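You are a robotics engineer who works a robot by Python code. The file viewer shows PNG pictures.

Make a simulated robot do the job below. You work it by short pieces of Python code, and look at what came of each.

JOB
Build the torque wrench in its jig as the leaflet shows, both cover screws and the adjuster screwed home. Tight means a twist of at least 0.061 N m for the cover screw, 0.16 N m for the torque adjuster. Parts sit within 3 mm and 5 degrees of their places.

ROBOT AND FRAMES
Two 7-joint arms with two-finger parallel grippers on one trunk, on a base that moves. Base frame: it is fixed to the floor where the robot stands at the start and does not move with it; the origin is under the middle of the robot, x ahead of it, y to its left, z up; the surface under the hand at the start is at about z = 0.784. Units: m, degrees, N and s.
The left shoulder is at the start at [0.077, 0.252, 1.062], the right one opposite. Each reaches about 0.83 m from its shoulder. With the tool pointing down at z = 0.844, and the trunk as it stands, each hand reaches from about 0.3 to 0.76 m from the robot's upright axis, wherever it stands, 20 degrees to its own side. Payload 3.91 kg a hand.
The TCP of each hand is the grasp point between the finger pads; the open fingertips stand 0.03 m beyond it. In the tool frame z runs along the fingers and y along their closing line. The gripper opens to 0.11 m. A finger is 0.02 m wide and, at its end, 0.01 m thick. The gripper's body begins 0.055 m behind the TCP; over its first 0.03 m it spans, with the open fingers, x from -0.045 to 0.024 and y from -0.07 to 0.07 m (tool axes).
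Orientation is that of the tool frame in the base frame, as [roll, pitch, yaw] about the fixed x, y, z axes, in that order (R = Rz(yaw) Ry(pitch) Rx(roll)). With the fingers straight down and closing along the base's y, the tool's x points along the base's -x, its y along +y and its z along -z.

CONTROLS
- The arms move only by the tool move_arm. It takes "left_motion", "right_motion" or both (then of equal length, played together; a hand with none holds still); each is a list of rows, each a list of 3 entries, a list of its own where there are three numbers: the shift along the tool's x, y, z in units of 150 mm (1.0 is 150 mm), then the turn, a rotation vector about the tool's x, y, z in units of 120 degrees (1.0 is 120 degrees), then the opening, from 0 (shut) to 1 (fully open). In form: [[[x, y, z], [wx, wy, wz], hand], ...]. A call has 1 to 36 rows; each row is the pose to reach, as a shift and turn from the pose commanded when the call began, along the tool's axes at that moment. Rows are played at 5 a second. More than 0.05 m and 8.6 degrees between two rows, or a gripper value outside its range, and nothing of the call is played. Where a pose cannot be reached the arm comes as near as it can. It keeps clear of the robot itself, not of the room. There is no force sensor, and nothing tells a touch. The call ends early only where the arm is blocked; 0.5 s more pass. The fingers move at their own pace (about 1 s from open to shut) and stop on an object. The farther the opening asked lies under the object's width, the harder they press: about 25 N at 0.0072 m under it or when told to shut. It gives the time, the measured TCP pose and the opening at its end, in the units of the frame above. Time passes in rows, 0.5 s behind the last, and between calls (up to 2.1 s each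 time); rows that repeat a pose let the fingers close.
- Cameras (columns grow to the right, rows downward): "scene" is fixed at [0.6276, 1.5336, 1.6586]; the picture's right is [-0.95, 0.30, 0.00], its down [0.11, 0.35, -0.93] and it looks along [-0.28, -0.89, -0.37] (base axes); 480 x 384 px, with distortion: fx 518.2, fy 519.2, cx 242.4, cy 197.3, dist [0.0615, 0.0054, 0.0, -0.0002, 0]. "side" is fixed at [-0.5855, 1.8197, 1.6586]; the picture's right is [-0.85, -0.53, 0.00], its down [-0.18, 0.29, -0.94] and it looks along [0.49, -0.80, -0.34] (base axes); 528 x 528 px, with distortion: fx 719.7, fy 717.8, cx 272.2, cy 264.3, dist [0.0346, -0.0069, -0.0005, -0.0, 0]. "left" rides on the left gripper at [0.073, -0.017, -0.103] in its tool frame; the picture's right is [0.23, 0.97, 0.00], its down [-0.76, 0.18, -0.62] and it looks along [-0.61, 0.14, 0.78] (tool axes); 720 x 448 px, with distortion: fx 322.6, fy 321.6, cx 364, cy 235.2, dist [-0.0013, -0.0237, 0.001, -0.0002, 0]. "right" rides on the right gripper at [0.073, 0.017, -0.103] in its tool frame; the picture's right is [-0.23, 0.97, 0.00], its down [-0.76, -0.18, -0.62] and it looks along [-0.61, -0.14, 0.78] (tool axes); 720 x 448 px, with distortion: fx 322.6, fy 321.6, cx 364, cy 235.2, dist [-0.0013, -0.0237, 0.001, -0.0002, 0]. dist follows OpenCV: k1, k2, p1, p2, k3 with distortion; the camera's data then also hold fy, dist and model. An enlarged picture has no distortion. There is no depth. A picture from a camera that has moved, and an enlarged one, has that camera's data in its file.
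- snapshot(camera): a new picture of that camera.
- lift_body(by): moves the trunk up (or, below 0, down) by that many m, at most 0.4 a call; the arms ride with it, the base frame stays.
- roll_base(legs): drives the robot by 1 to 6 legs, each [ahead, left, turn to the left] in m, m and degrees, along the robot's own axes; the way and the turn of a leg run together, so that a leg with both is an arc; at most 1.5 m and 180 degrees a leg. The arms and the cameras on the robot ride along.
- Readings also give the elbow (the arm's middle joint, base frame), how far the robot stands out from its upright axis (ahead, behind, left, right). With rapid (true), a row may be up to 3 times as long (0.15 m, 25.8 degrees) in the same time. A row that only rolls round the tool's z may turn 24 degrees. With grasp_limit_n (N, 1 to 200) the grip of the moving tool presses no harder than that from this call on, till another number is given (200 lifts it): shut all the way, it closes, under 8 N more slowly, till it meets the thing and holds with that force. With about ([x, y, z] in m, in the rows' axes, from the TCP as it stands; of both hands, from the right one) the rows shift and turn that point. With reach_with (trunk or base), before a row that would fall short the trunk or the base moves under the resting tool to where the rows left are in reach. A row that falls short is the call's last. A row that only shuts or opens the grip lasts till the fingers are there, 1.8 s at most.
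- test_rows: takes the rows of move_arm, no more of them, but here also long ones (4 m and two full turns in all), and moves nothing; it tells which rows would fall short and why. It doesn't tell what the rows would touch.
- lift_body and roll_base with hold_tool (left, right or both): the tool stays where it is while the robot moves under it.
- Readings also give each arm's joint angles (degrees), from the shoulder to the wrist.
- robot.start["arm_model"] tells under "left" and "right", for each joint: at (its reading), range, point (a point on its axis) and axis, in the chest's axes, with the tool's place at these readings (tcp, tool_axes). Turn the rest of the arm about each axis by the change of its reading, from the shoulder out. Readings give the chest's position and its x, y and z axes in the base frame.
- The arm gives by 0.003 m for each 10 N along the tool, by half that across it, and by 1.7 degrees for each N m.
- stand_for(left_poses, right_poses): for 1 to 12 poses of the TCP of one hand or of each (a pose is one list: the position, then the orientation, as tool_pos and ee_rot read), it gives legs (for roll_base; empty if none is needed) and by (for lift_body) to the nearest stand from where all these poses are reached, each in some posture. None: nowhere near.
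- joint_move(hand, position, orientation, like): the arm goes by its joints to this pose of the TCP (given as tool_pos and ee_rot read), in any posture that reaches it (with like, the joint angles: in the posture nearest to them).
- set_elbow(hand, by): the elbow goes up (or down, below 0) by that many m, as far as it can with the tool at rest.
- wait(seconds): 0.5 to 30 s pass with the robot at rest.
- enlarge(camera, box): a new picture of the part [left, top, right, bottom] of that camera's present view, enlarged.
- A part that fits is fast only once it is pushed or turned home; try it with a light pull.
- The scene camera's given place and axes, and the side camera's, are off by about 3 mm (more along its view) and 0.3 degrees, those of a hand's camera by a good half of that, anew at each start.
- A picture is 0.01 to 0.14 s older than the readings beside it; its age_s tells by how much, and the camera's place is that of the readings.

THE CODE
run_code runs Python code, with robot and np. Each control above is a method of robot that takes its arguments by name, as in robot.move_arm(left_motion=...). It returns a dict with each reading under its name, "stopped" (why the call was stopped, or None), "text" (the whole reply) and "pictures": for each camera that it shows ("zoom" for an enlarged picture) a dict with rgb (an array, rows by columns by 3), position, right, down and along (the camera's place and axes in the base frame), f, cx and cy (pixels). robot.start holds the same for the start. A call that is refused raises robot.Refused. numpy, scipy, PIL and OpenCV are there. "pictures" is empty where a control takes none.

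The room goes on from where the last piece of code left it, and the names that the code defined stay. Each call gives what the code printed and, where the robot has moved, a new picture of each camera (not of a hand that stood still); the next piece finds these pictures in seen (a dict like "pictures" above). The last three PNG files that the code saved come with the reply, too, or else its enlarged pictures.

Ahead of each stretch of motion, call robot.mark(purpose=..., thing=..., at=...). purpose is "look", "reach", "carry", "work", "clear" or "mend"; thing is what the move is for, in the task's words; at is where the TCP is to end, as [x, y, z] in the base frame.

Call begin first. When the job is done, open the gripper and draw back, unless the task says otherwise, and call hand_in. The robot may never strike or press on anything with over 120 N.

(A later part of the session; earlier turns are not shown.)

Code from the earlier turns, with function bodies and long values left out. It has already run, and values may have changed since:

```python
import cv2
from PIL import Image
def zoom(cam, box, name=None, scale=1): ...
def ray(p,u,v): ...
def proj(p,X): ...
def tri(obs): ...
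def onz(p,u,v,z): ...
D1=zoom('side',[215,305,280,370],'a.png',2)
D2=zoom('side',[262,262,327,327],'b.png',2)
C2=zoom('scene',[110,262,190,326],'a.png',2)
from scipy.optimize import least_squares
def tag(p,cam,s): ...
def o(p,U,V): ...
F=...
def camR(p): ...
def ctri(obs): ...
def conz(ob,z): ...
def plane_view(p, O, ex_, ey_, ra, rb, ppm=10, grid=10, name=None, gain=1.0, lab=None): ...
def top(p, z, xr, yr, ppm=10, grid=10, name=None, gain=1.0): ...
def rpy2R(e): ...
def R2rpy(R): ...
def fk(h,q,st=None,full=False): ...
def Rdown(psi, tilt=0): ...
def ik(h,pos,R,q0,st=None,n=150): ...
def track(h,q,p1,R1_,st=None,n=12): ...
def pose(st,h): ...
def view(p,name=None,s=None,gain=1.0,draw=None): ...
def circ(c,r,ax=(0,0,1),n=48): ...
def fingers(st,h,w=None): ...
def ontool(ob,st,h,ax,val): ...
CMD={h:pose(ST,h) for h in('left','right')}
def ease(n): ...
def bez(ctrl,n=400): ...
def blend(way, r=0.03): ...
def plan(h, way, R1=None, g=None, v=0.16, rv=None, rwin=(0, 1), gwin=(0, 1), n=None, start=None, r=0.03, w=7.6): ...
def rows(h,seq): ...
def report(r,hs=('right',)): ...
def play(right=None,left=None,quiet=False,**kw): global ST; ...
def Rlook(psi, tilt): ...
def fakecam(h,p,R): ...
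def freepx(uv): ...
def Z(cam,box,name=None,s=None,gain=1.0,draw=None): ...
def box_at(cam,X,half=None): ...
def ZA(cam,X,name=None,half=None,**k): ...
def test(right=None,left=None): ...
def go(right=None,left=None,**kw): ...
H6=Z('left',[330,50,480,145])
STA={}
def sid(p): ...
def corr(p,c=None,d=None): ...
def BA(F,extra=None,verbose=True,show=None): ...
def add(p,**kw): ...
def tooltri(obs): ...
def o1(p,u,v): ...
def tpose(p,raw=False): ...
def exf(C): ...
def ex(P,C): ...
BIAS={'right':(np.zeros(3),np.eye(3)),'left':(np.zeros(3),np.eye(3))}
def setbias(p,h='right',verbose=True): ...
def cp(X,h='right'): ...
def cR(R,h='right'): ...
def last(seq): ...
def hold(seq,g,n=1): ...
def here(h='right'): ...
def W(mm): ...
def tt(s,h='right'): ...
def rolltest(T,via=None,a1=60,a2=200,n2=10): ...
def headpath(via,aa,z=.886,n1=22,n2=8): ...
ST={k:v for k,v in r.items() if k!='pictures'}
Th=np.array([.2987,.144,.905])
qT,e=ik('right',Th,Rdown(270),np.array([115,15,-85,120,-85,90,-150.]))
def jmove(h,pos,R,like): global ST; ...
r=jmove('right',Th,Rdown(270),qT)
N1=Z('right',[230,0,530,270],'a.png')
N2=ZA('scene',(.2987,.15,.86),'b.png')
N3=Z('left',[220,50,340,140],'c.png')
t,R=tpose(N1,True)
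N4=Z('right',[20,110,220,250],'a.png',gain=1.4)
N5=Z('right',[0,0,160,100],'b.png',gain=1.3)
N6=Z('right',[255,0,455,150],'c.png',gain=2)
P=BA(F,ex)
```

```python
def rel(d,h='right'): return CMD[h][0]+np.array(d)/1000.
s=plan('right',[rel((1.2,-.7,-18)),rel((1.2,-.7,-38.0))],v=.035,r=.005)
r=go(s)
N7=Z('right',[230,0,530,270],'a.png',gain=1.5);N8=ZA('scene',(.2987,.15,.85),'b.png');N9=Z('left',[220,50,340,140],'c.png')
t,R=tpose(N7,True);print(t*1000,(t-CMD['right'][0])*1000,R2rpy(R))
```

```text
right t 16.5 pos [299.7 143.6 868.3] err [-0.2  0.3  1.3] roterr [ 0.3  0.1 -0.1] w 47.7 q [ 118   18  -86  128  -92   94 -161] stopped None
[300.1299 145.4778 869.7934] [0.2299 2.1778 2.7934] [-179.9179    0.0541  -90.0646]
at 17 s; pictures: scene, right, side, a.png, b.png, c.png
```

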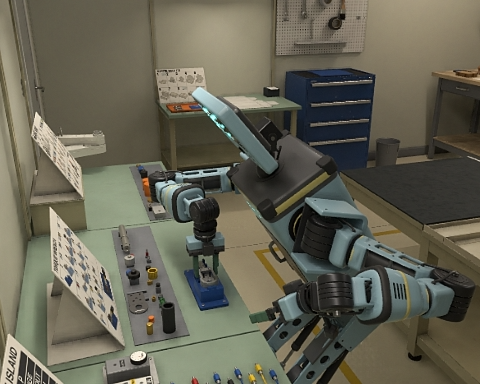

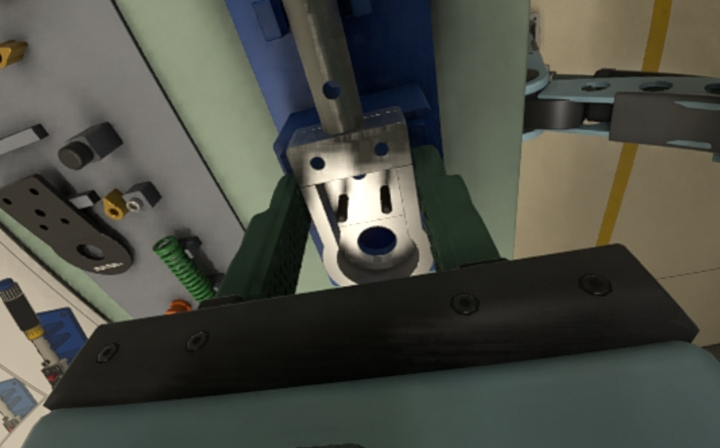

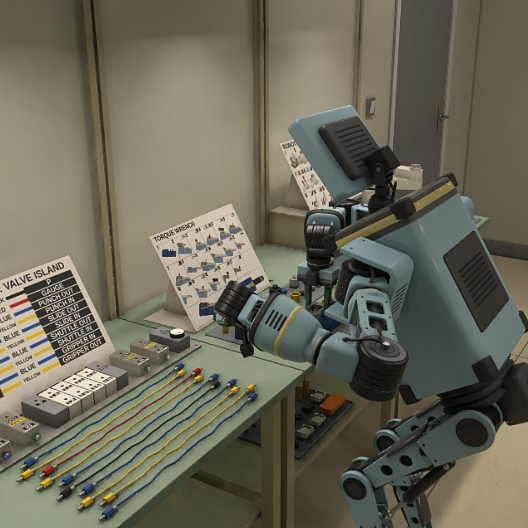

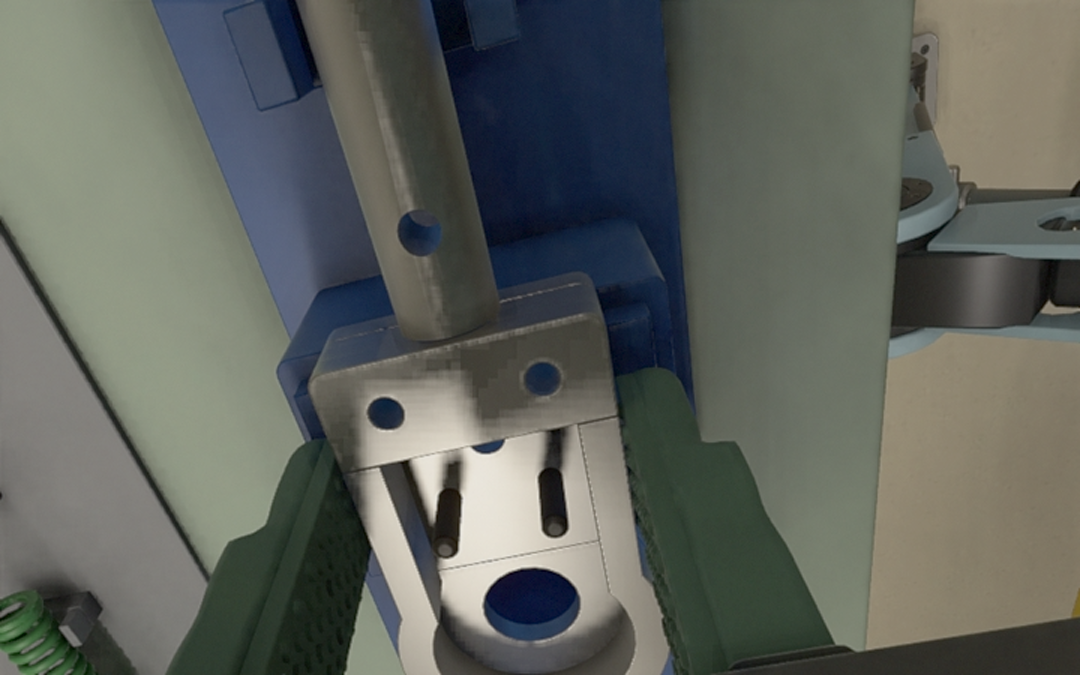

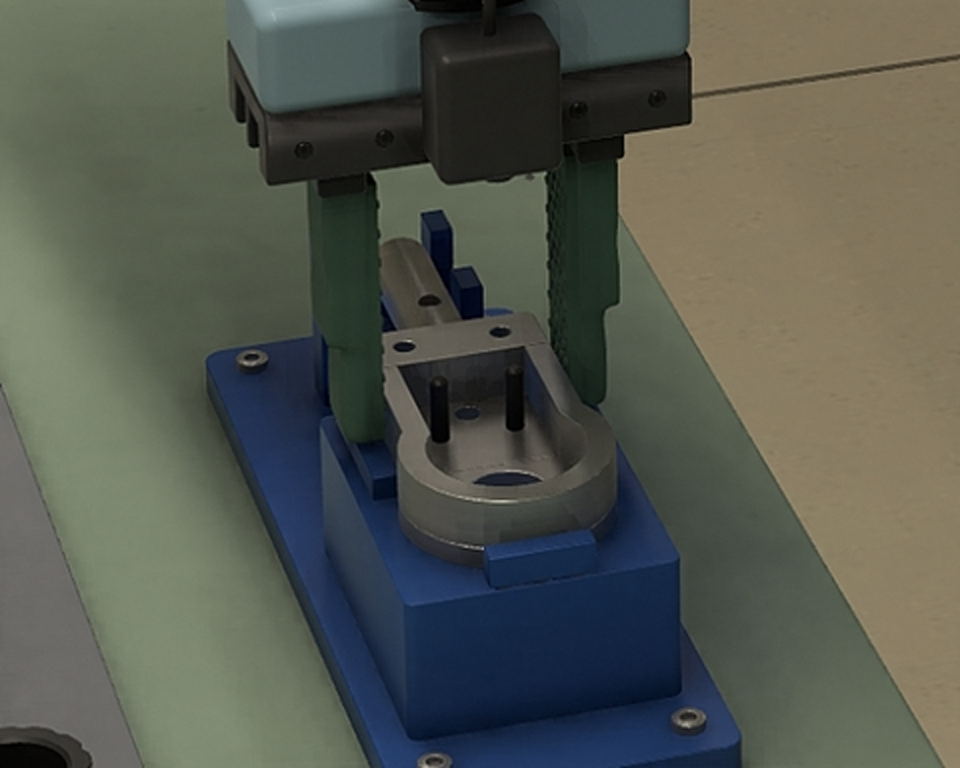

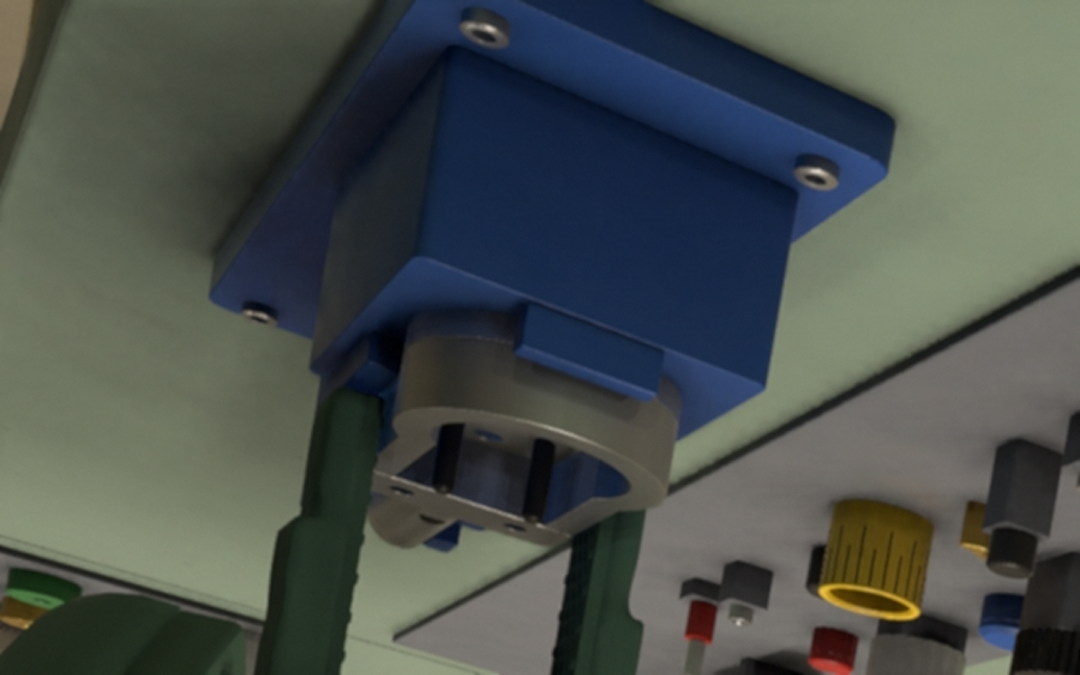

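```python
from scipy.ndimage import map_coordinates, gaussian_filter
def grads(p):
    if 'gx' not in p:
        im=np.sqrt(p['rgb'].astype(np.float32)+8)
        im=cv2.GaussianBlur(im,(0,0),0.9)
        p['gx']=cv2.Sobel(im,cv2.CV_32F,1,0,ksize=3);p['gy']=cv2.Sobel(im,cv2.CV_32F,0,1,ksize=3)
    return p['gx'],p['gy']
def escore(p,uv,nrm):
    gx,gy=grads(p);m=uv.astype(np.float32)
    sh=m.shape[:-1];m=m.reshape(-1,m.shape[-2],2)
    a=cv2.remap(gx,m[...,0],m[...,1],cv2.INTER_LINEAR);b=cv2.remap(gy,m[...,0],m[...,1],cv2.INTER_LINEAR)
    n=np.broadcast_to(nrm,sh+(2,)).reshape(m.shape)
    g=np.linalg.norm(a*n[...,:1]+b*n[...,1:],axis=-1)
    return (g**.7).mean(-1).reshape(sh[:-1])
def fitc(p,X,r,ax=(0,0,1),rng=14,arc=None,guess=None,scales=(.94,.97,1,1.03,1.06)):
    # image place of the centre of a circle of about radius r, near X (or near the shown pixel guess)
    q=corr(p);X=np.array(X,float);c=proj(q,X);best=None
    for sc in scales:
        pts=circ(X,r*sc,ax,72)[:-1];uv=proj(q,pts);t=np.roll(uv,-1,0)-np.roll(uv,1,0);n=np.c_[t[:,1],-t[:,0]];n/=np.linalg.norm(n,axis=1)[:,None]
        if arc is not None:
            d=(pts-X)/(r*sc);k=d@np.array(arc[0],float)>arc[1];uv,n=uv[k],n[k]
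        d0=np.zeros(2) if guess is None else np.array(o(p,*guess)[1:])-c
        for R_,st_ in((rng,1.),(1.,.125)):
            g=np.arange(-R_,R_+.01,st_);D=np.stack(np.meshgrid(g,g),-1).reshape(-1,2)+d0
            s=escore(p,uv[None]+D[:,None],n[None]);i=s.argmax();d0=D[i]
        if best is None or s[i]>best[0]:best=(s[i],d0,sc,uv+d0)
    p.setdefault('marks',[]).append(best[3])
    p['lastfit']=(round(float(best[0]),2),round(r*best[2]*1000,2),best[1].round(1))
    return (p,*(c+best[1]))
def vm(p,name,gain=1.0,draw=None):
    im=view(p,None,gain=gain,draw=draw);s=p['s']
    for uv in p.get('marks',[]):
        for a in (uv[::2]+.5)*s-.5: cv2.circle(im,(int(round(a[0]*16)),int(round(a[1]*16))),12,(0,255,0),-1,cv2.LINE_AA,4)
    Image.fromarray(im).save(name)
def loc(obs,sp=.001,sr=.12,verbose=True):
    # obs: list of (point, (p,u,v)) of one hand pose; fits that pose's correction
    p0=obs[0][1][0];k=sid(p0)
    def res(d):
        return np.concatenate([(proj(corr(p,None,d),X)-[u,v])/.8 for X,(p,u,v) in obs]+[d[:3]/sp,d[3:]/np.radians(sr)])
    s=least_squares(res,np.full(6,1e-6),x_scale=1e-3,loss='soft_l1',f_scale=2);STA[k]=s.x
    if verbose:print('loc',np.round(s.x[:3]*1000,2),np.round(np.degrees(s.x[3:]),3),'res px',np.round(s.fun[:-6]*.8,1))
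def HP(a,b,z): return HC+np.array([b,-a,z])/1000
HC=np.array([.2985,.1835,.8306])
N10=Z('right',[0,110,200,280])
obs=[(P[k],fitc(N10,P[k],rr)) for k,rr in(('cov_sel',.003),('cov_p1',.0023),('cov_p2',.0023),('cov_s1',.0025),('cov_big',.009),('screw2',.0033),('pawl2',.0027))]
loc(obs);vm(N10,'a.png',1.4);setbias(N7)
for nm,X,rr in(('s1',HP(57.3,13,20.3),.003),('s2',HP(57.3,-13,20.3),.003),('tang',HP(82.2,0,18.5),.003)):
    ob=[fitc(p,X,rr,rng=8) for p in(N7,N8)];Y,e=ctri(ob);print(nm,Y*1000,e,N7['lastfit'],N8['lastfit'])
vm(N7,'b.png',1.5);vm(N8,'c.png')
```

```text
loc [-1.36 -0.98 -0.51] [-0.037  0.044 -0.088] res px [ 0.3 -0.2 -0.7 -0.4  0.  -0.  -0.3 -0.2  0.7 -0.1  2.9 -0.1 -2.   0.9]
true [298.77 144.5  869.29] bias [-1.13  1.2   2.29] [ 0.02 -0.04 -0.15]
s1 [311.9392 127.3093 850.5061] [0.17, 0.17] (10.51, 2.91, array([0.6, 3.8])) (8.67, 2.82, array([-0.6,  1.8]))
s2 [286.0096 127.2423 850.655 ] [0.1, 0.1] (5.16, 2.82, array([-0.9,  4.1])) (7.83, 2.82, array([-0.6,  1.5]))
tang [298.9639 102.3686 848.8925] [0.28, 0.28] (4.66, 3.09, array([0.8, 5.5])) (6.92, 2.82, array([-0.9,  1.4]))
at 17 s; pictures: a.png, b.png, c.png
```

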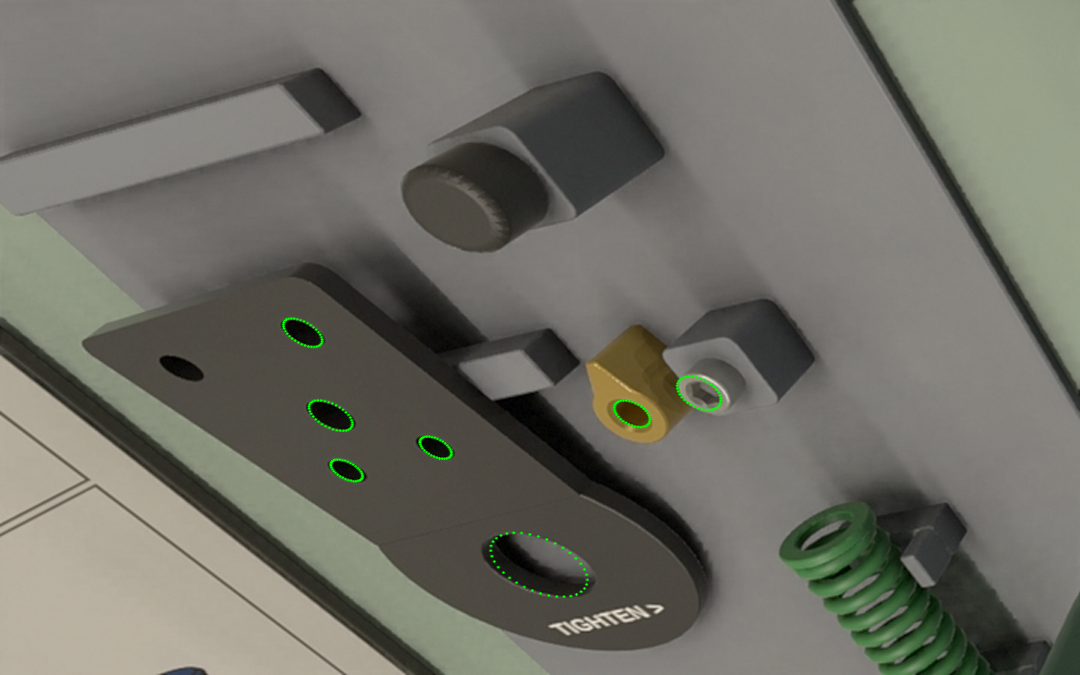

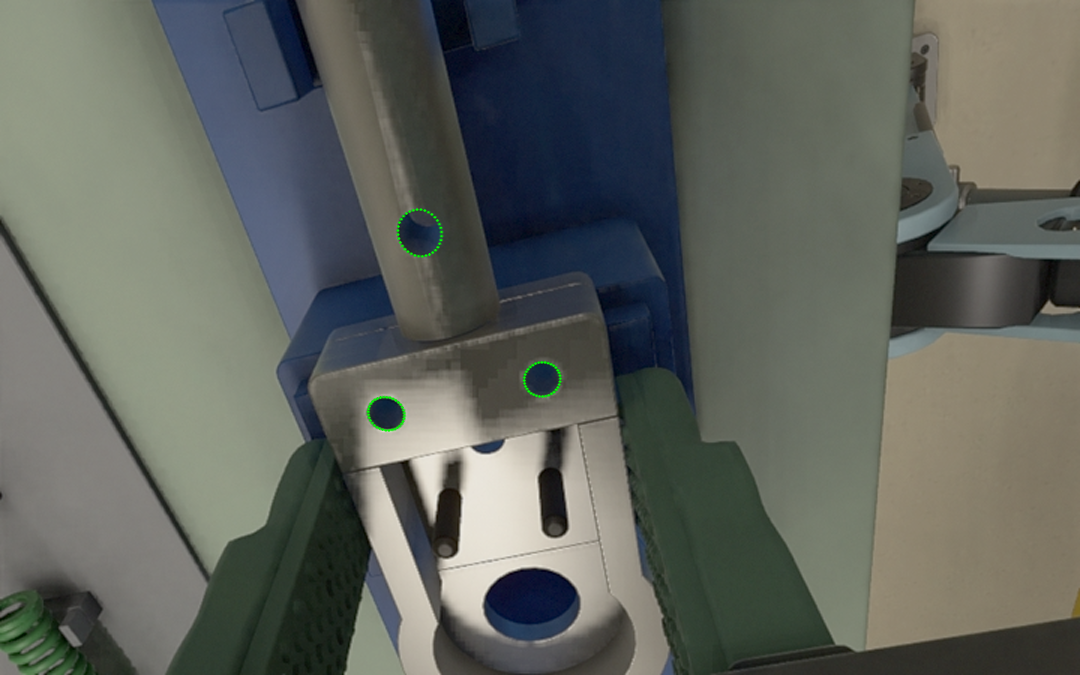

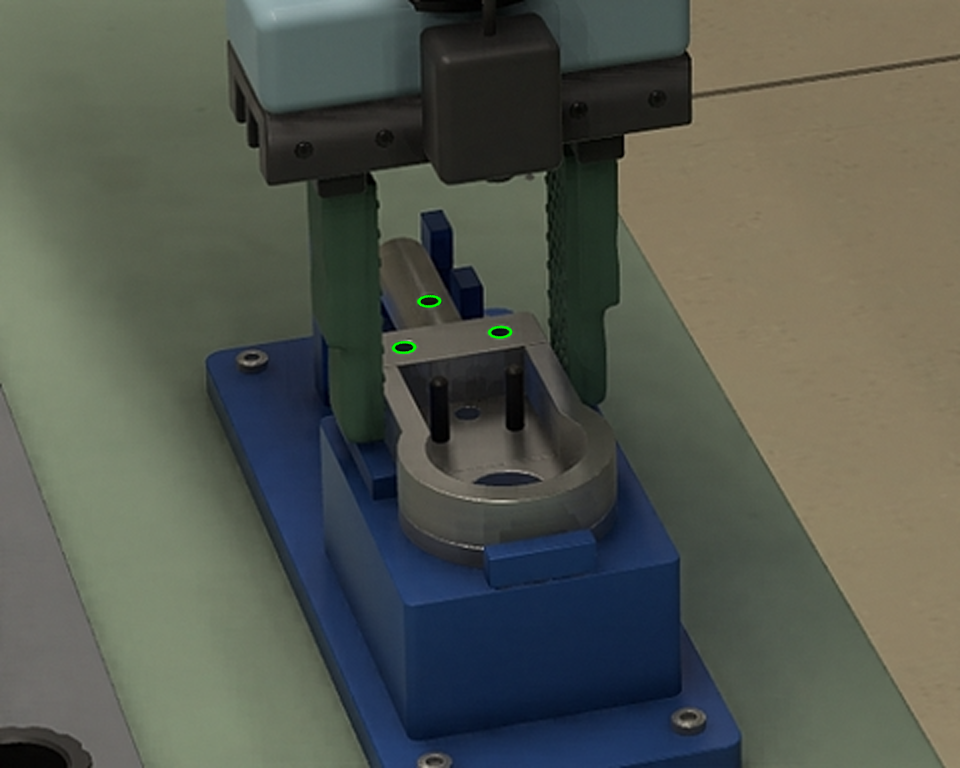

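```python
robot.mark(purpose='work',thing='ratchet head',at=[.2985,.144,.869])
s=plan('right',[rel((0,0,-2))],n=2);s+=hold(s,0)
s+=plan('right',[rel((-.3,-.6,5.0))],n=3,start=s[-1])
r=go(s)
N8b=ZA('scene',(.2987,.15,.85),'b.png');N7b=Z('right',[230,0,530,270],'a.png',gain=1.5)
for nm,X,rr in(('s1',HP(57.3,13,20.3),.0028),('s2',HP(57.3,-13,20.3),.0028)):
    print(fitc(N8,X,rr,rng=8)[1:],fitc(N8b,X,rr,rng=10)[1:])
```

```text
right t 18.0 pos [299.1 143.6 870.8] err [-0.5  0.9 -1.2] roterr [ 0.2  0.1 -0.1] w 47.7 q [ 118   18  -86  128  -92   94 -161] stopped None
(np.float64(201.55859153042195), np.float64(173.12587448253987)) (np.float64(202.30859153042195), np.float64(168.62587448253987))
(np.float64(249.46418234439247), np.float64(165.72226606561202)) (np.float64(250.58918234439247), np.float64(161.34726606561202))
at 18 s; pictures: scene, side, b.png, a.png
```

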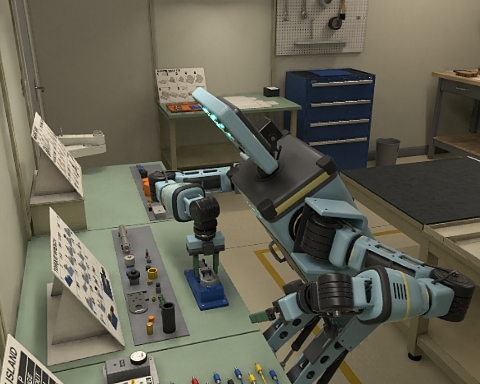

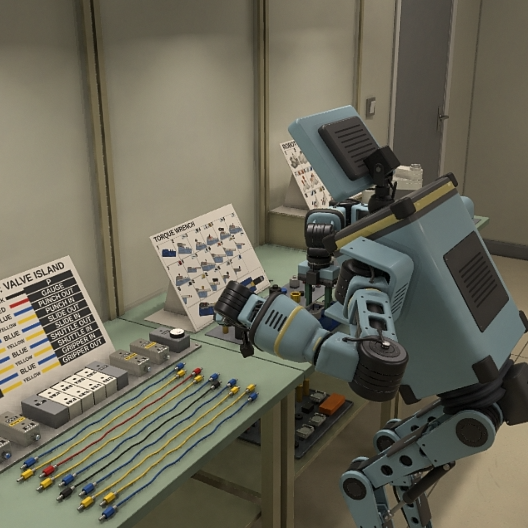

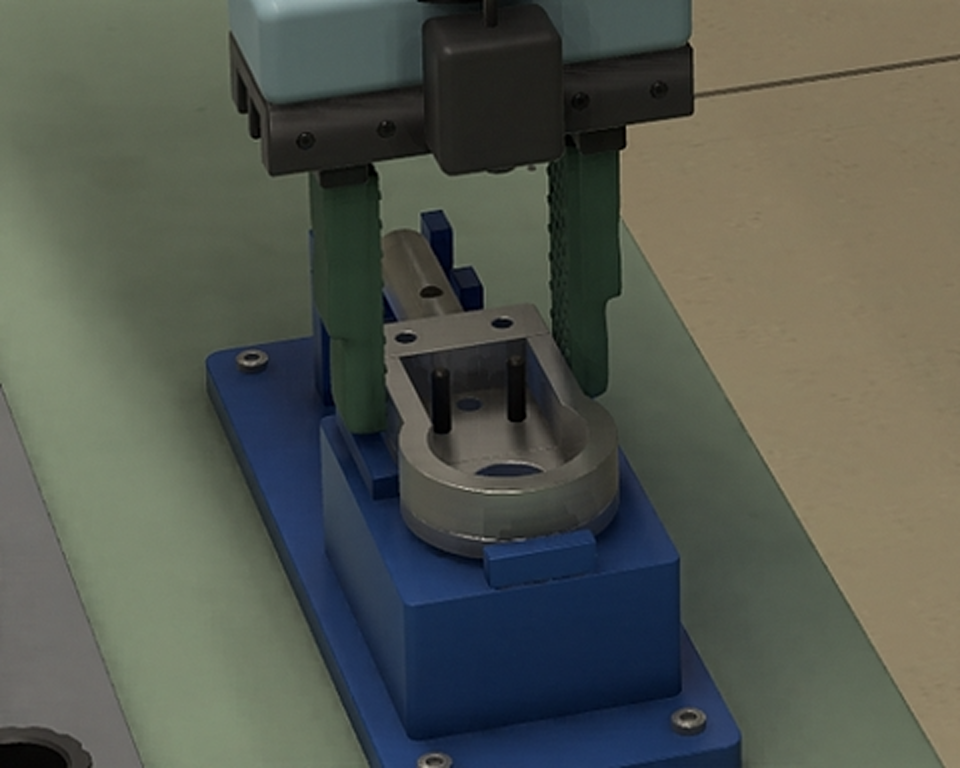

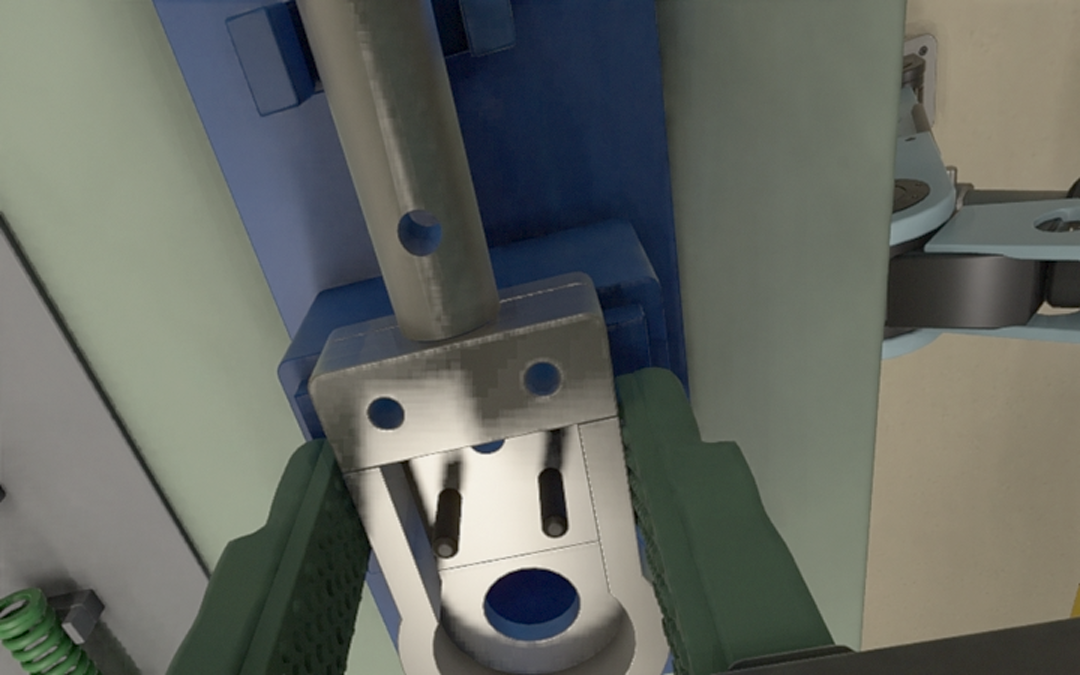

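```python
robot.mark(purpose='carry',thing='ratchet head',at=[.2985,.144,.869])
s=plan('right',[rel((0,0,-3.8))],n=2);s+=hold(s,0);s+=hold(s,W(60))
r=go(s)
BIAS['right']=(np.array([-.0011,.0008,.0003]),np.eye(3))
robot.mark(purpose='reach',thing='ratchet gear',at=[.5104,.0295,.852])
s=plan('right',[rel((0,0,55)),cp((.5104,.0295,.92)),cp((.5104,.0295,.882))],Rdown(180),g=W(36),rwin=(.15,.9),gwin=(.2,.8),r=.04,v=.17)
r=go(s)
Q1=Z('right',[250,40,490,230],'a.png',gain=1.5);Q2=ZA('scene',(.2987,.15,.85),'b.png');Q3=Z('left',[220,50,340,140])
view(D2,'c.png',gain=1.5,draw=[circ(P['gear']-[0,0,z/1000],r/1000) for z,r in((0,8.5),(11,8.5),(11,19.5),(23,19.5))]);
```

```text
right t 19.1 pos [299.9 143.9 867. ] err [ 0.3  1.2 -1.2] roterr [ 0.3  0.2 -0.1] w 59.8 q [ 117   18  -86  128  -92   94 -161] stopped None
right t 23.0 pos [511.3  29.2 882.1] err [-0.2  0.5  0.4] roterr [ 0.1 -0.2 -0.1] w 35.9 q [ 119   32  -84   95  -93   95 -117] stopped None
at 23 s; pictures: scene, right, side, a.png, b.png, c.png
```

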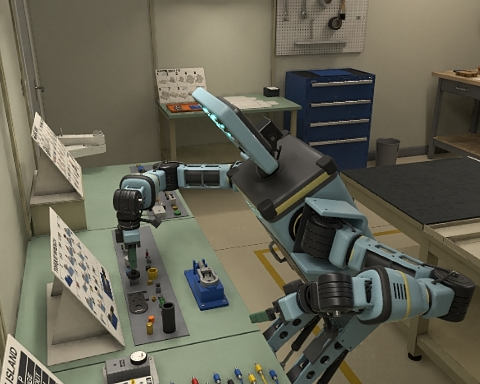

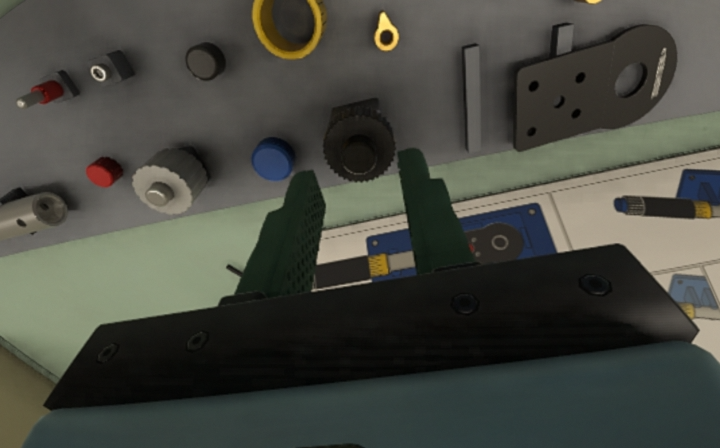

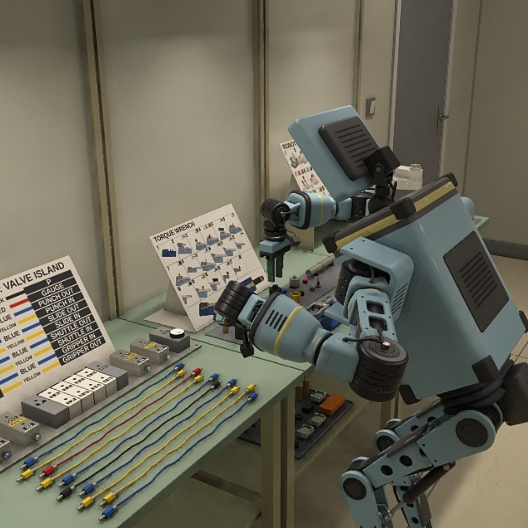

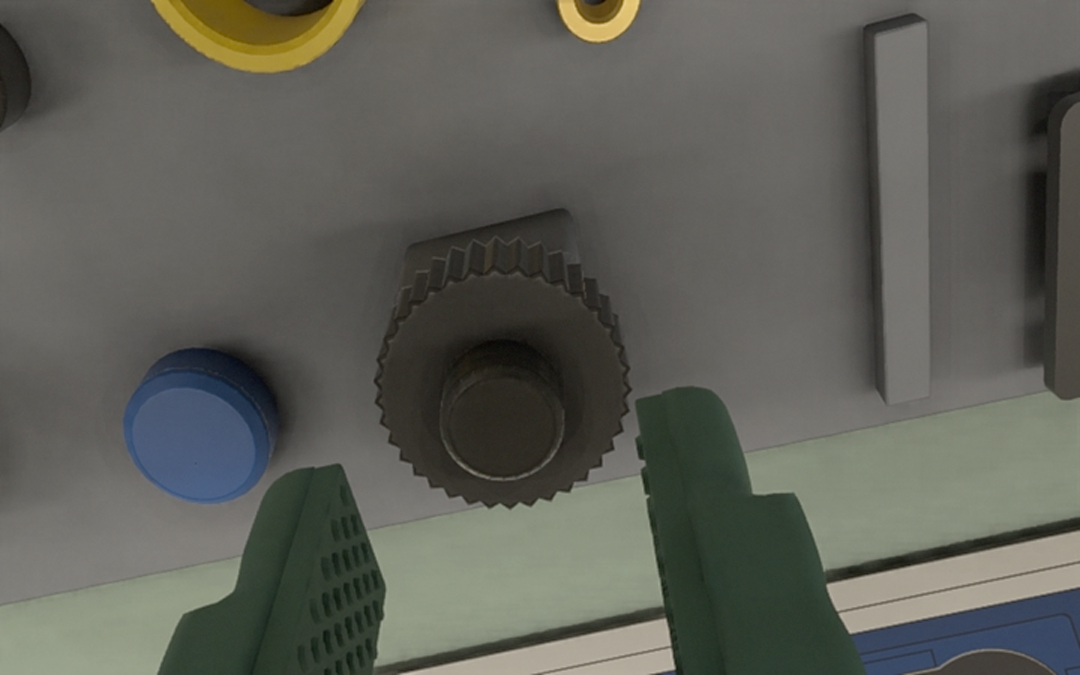

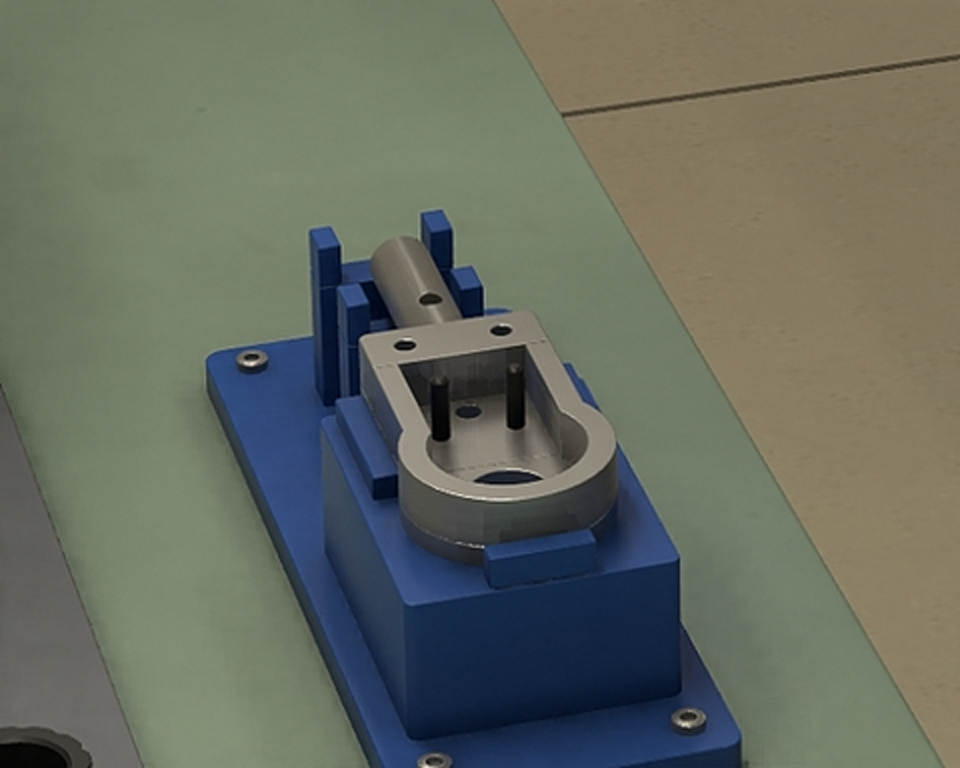

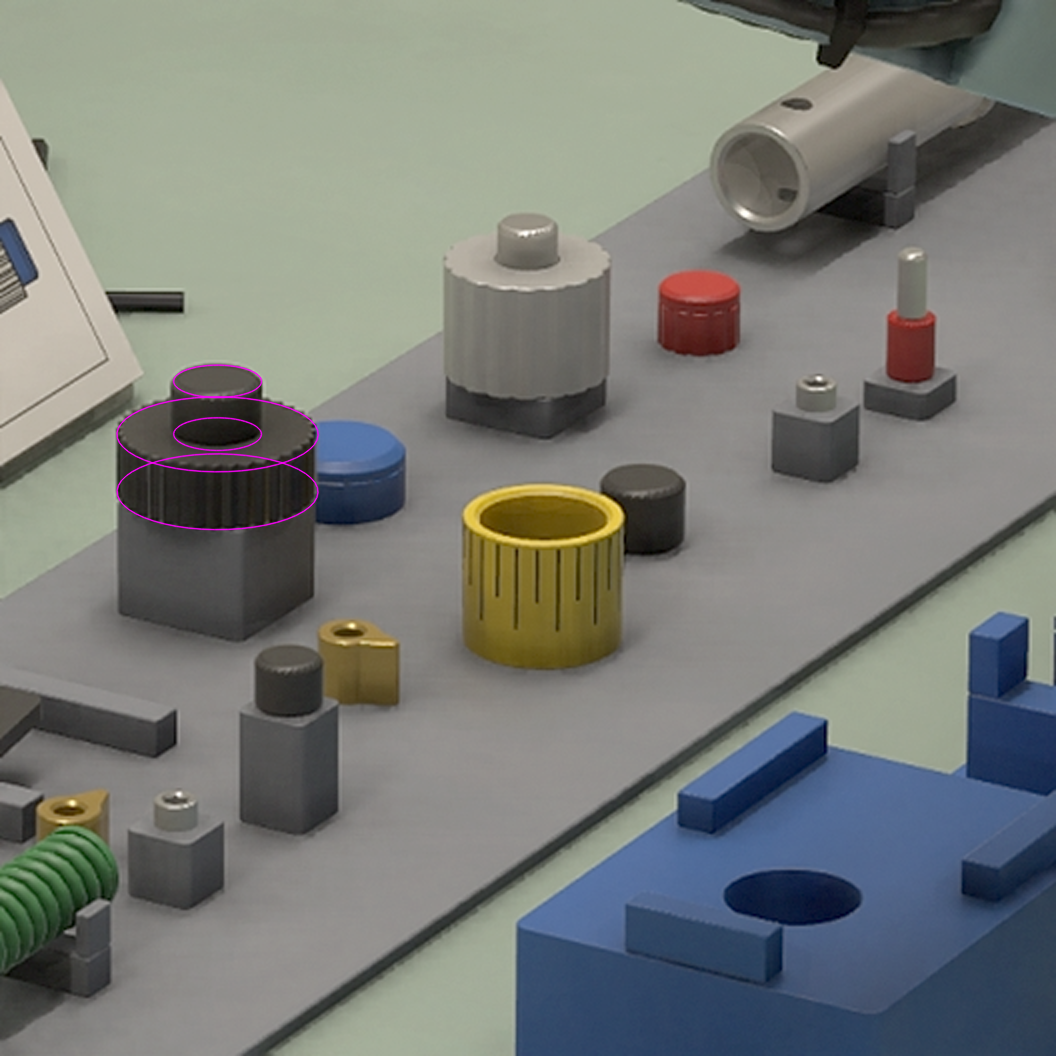

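```python
Q4=Z('right',[500,0,700,160]);Q5=Z('right',[0,30,240,230]);Q6=Z('right',[240,0,420,110])
obs=[]
for p,k,rr in((Q4,'cov_sel',.003),(Q4,'cov_p1',.0023),(Q4,'cov_p2',.0023),(Q4,'cov_s1',.0025),(Q4,'cov_s2',.0025),(Q4,'cov_big',.0097),(Q5,'screw1',.0033),(Q5,'knob',.0078),(Q6,'pawl1',.0028),(Q6,'ring',.0148)):
    ob=fitc(p,P[k],rr);obs.append((P[k],ob));print(k,p['lastfit'])
loc(obs);setbias(Q1)
def elev(p,X,hw=22,z0=780,z1=836,ppm=7,gain=1.5):
    q=corr(p);d=np.array(X)-q['position'];d[2]=0;d/=np.linalg.norm(d);e=np.cross(d,[0,0,1])
    return plane_view(p,[X[0],X[1],0],e,[0,0,1],(-hw,hw),(z1,z0),ppm,5,None,gain)
def row_(ims): 
    H=max(i.shape[0] for i in ims);return np.hstack([np.pad(i,((0,H-i.shape[0]),(0,4),(0,0))) for i in ims])
def grid_(rs):
    Wd=max(i.shape[1] for i in rs);return np.vstack([np.pad(i,((0,4),(0,Wd-i.shape[1]),(0,0))) for i in rs])
im=grid_([row_([elev(H6,P[k],hw) for k,hw in(('gear',23),('adj',21),('ring',19),('knob',12),('pin',12),('screw2',11))]),row_([elev(D2,P[k],hw) for k,hw in(('sel',11),('puck',12),('pawl1',13),('adj',21),('ring',19))]+[elev(D1,P['plunger'],12),elev(C2,P['roller'],12)])])
Image.fromarray(im).save('a.png');vm(Q5,'b.png');vm(Q6,'c.png')
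```

```text
cov_sel (4.43, 3.18, array([-6.2,  6.2]))
cov_p1 (6.03, 2.44, array([-7. ,  7.2]))
cov_p2 (5.97, 2.44, array([-6.1,  5.1]))
cov_s1 (7.13, 2.65, array([-5.4,  6.9]))
cov_s2 (6.56, 2.65, array([-4.9,  4.6]))
cov_big (2.75, 9.12, array([-11.5,   9. ]))
screw1 (8.98, 3.5, array([6.9, 4.9]))
knob (4.8, 8.27, array([4.9, 2. ]))
pawl1 (4.86, 2.97, array([1.9, 7.5]))
ring (3.03, 15.24, array([ 4.8, 15. ]))
loc [-1.49  0.2   1.49] [0.079 0.015 0.113] res px [ 0.1 -0.3 -0.1 -0.1 -0.5  0.4  0.  -0.3 -0.1  0.   2.4 -1.8 -0.2 -0.5 -0.4 -0.5 -2.1  5.7  1.2 -0.3]
true [510.83  30.09 882.82] bias [-0.67  1.39  1.12] [ 0.01 -0.07  0.04]
at 23 s; pictures: a.png, b.png, c.png
```

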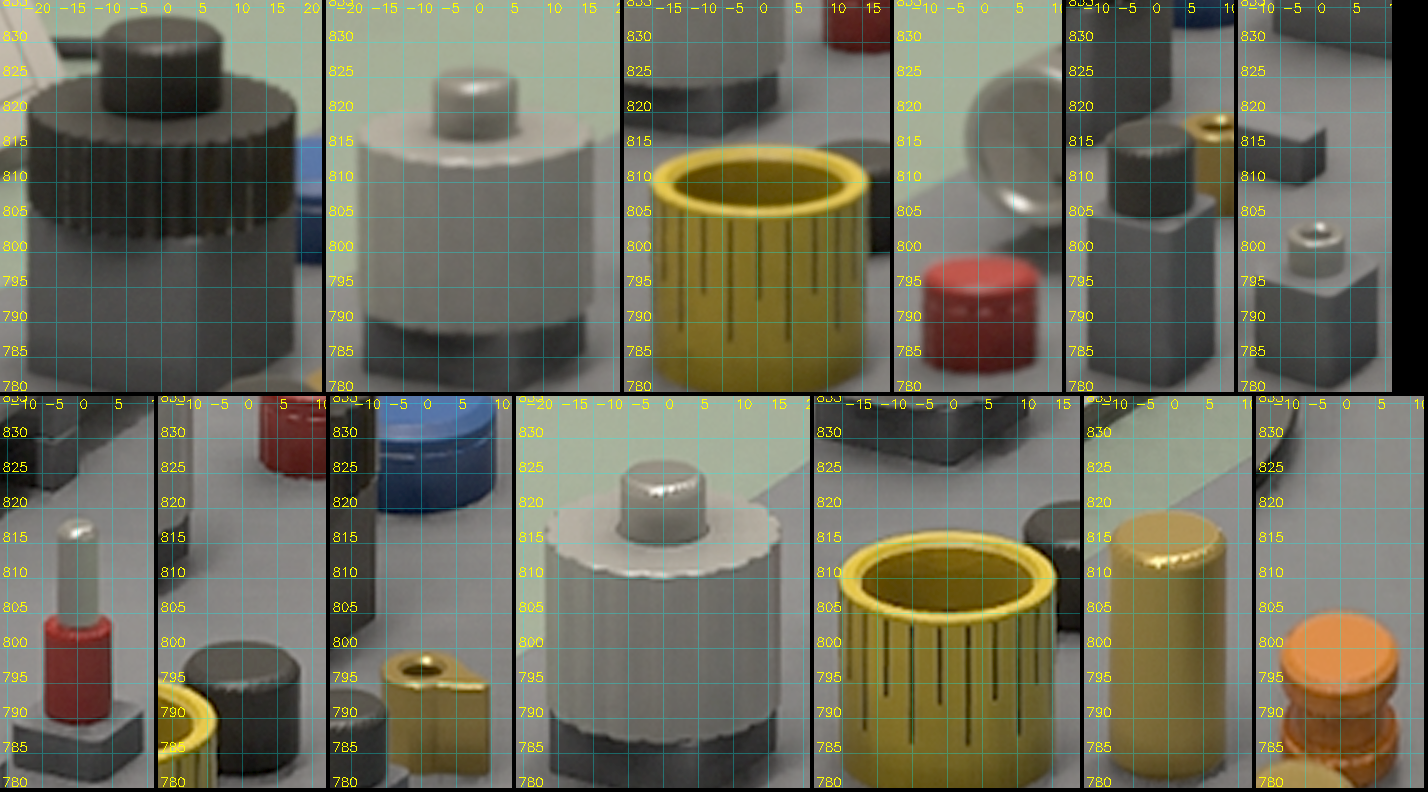

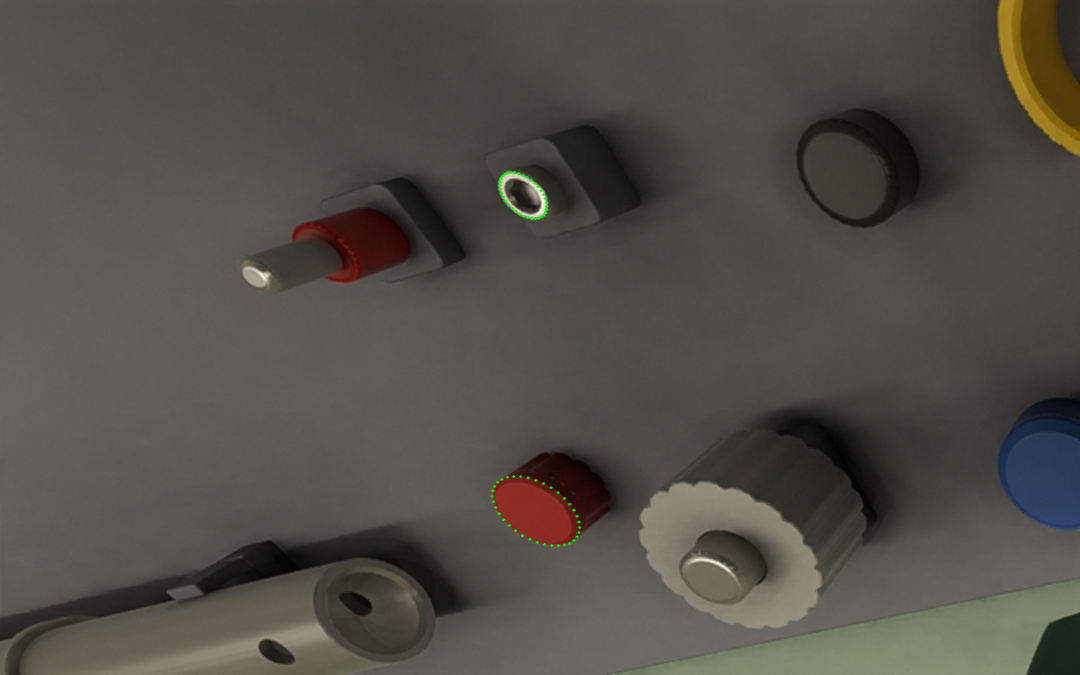

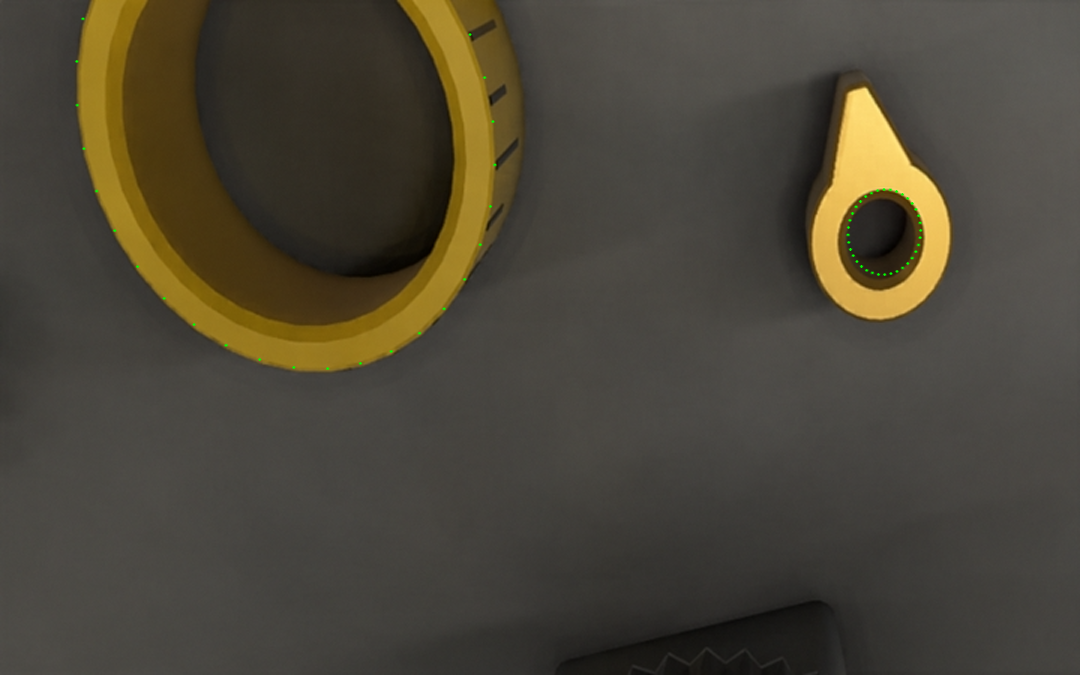

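```python
top(Q1,.821,(485,535),(5,55),14,5,'a.png',2.0)
ob=fitc(Q1,P['gear'],.0072,rng=8);print(conz(ob,.8311)*1000,Q1['lastfit'])
ob=fitc(Q1,P['gear']-[0,0,.0013],.0087,rng=8);print(conz(ob,.8298)*1000,Q1['lastfit'])
vm(Q1,'b.png',2)
```

```text
[511.2658  29.1873 831.1   ] (2.82, 7.63, array([-0.5,  3.9]))
[511.3403  29.3645 829.8   ] (3.28, 8.96, array([0.4, 4. ]))
at 23 s; pictures: a.png, b.png
```

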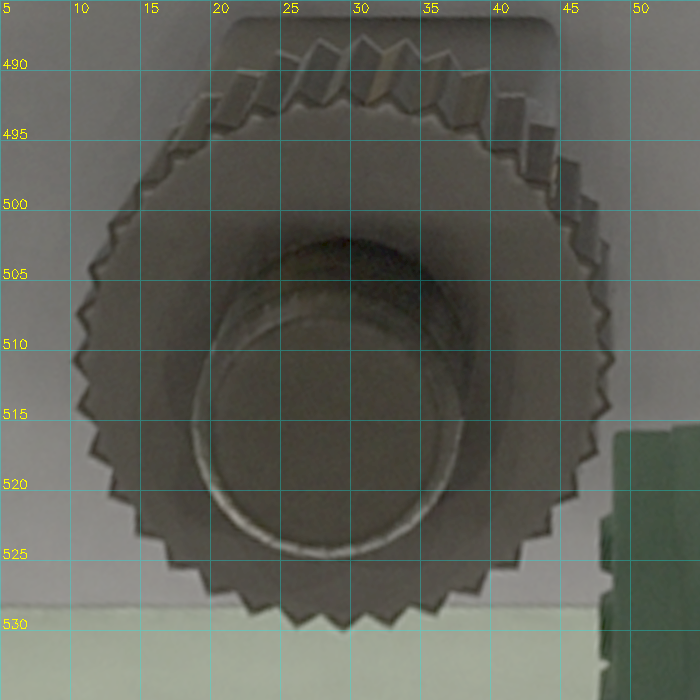

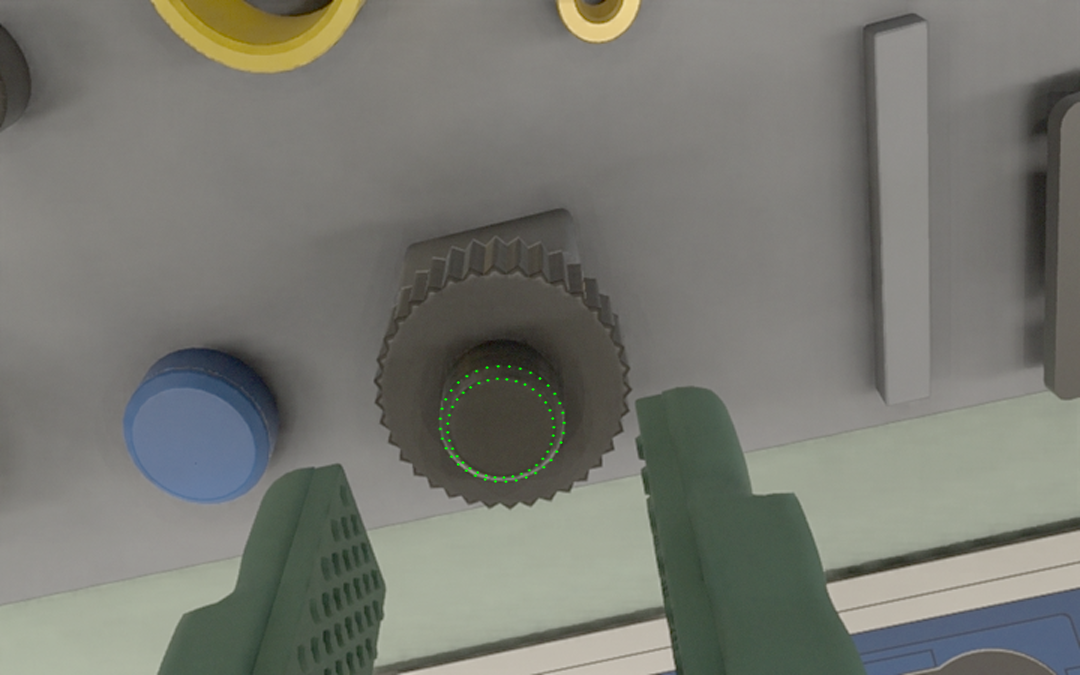

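```python
s=plan('right',[cp((.51085,.0295,.854))],cR(Rdown(180)),g=W(26),v=.06)
s+=hold(s,W(26))+hold(s,0)
r=go(s)
Q7=Z('right',[280,110,440,250],'a.png',gain=1.8)
robot.mark(purpose='carry',thing='ratchet gear',at=[.2987,.184,.882])
s=plan('right',[rel((0,0,30))],v=.06)[:-1]
s+=plan('right',[rel((0,0,80)),cp((.2987,.184,.94)),cp((.2987,.184,.927))],start=s[-1],v=.15,r=.04)
r=go(s)
Q8=Z('right',[230,20,510,250],'b.png',gain=1.5);Q9=ZA('scene',(.2987,.18,.87),'c.png');Q10=Z('left',[220,60,340,150])
```

```text
right t 24.8 pos [511.5  28.8 852.4] err [-0.02  0.69 -0.48] roterr [ 0.01 -0.27 -0.06] w 17.3 q [ 116   32  -85   95  -95   92 -117] stopped None
right t 28.6 pos [299.9 182.7 926.4] err [0.53 0.09 0.52] roterr [ 0.11  0.13 -0.06] w 17.3 q [125  11 -82 121 -83  96 -69] stopped None
at 29 s; pictures: scene, right, side, a.png, b.png, c.png
```

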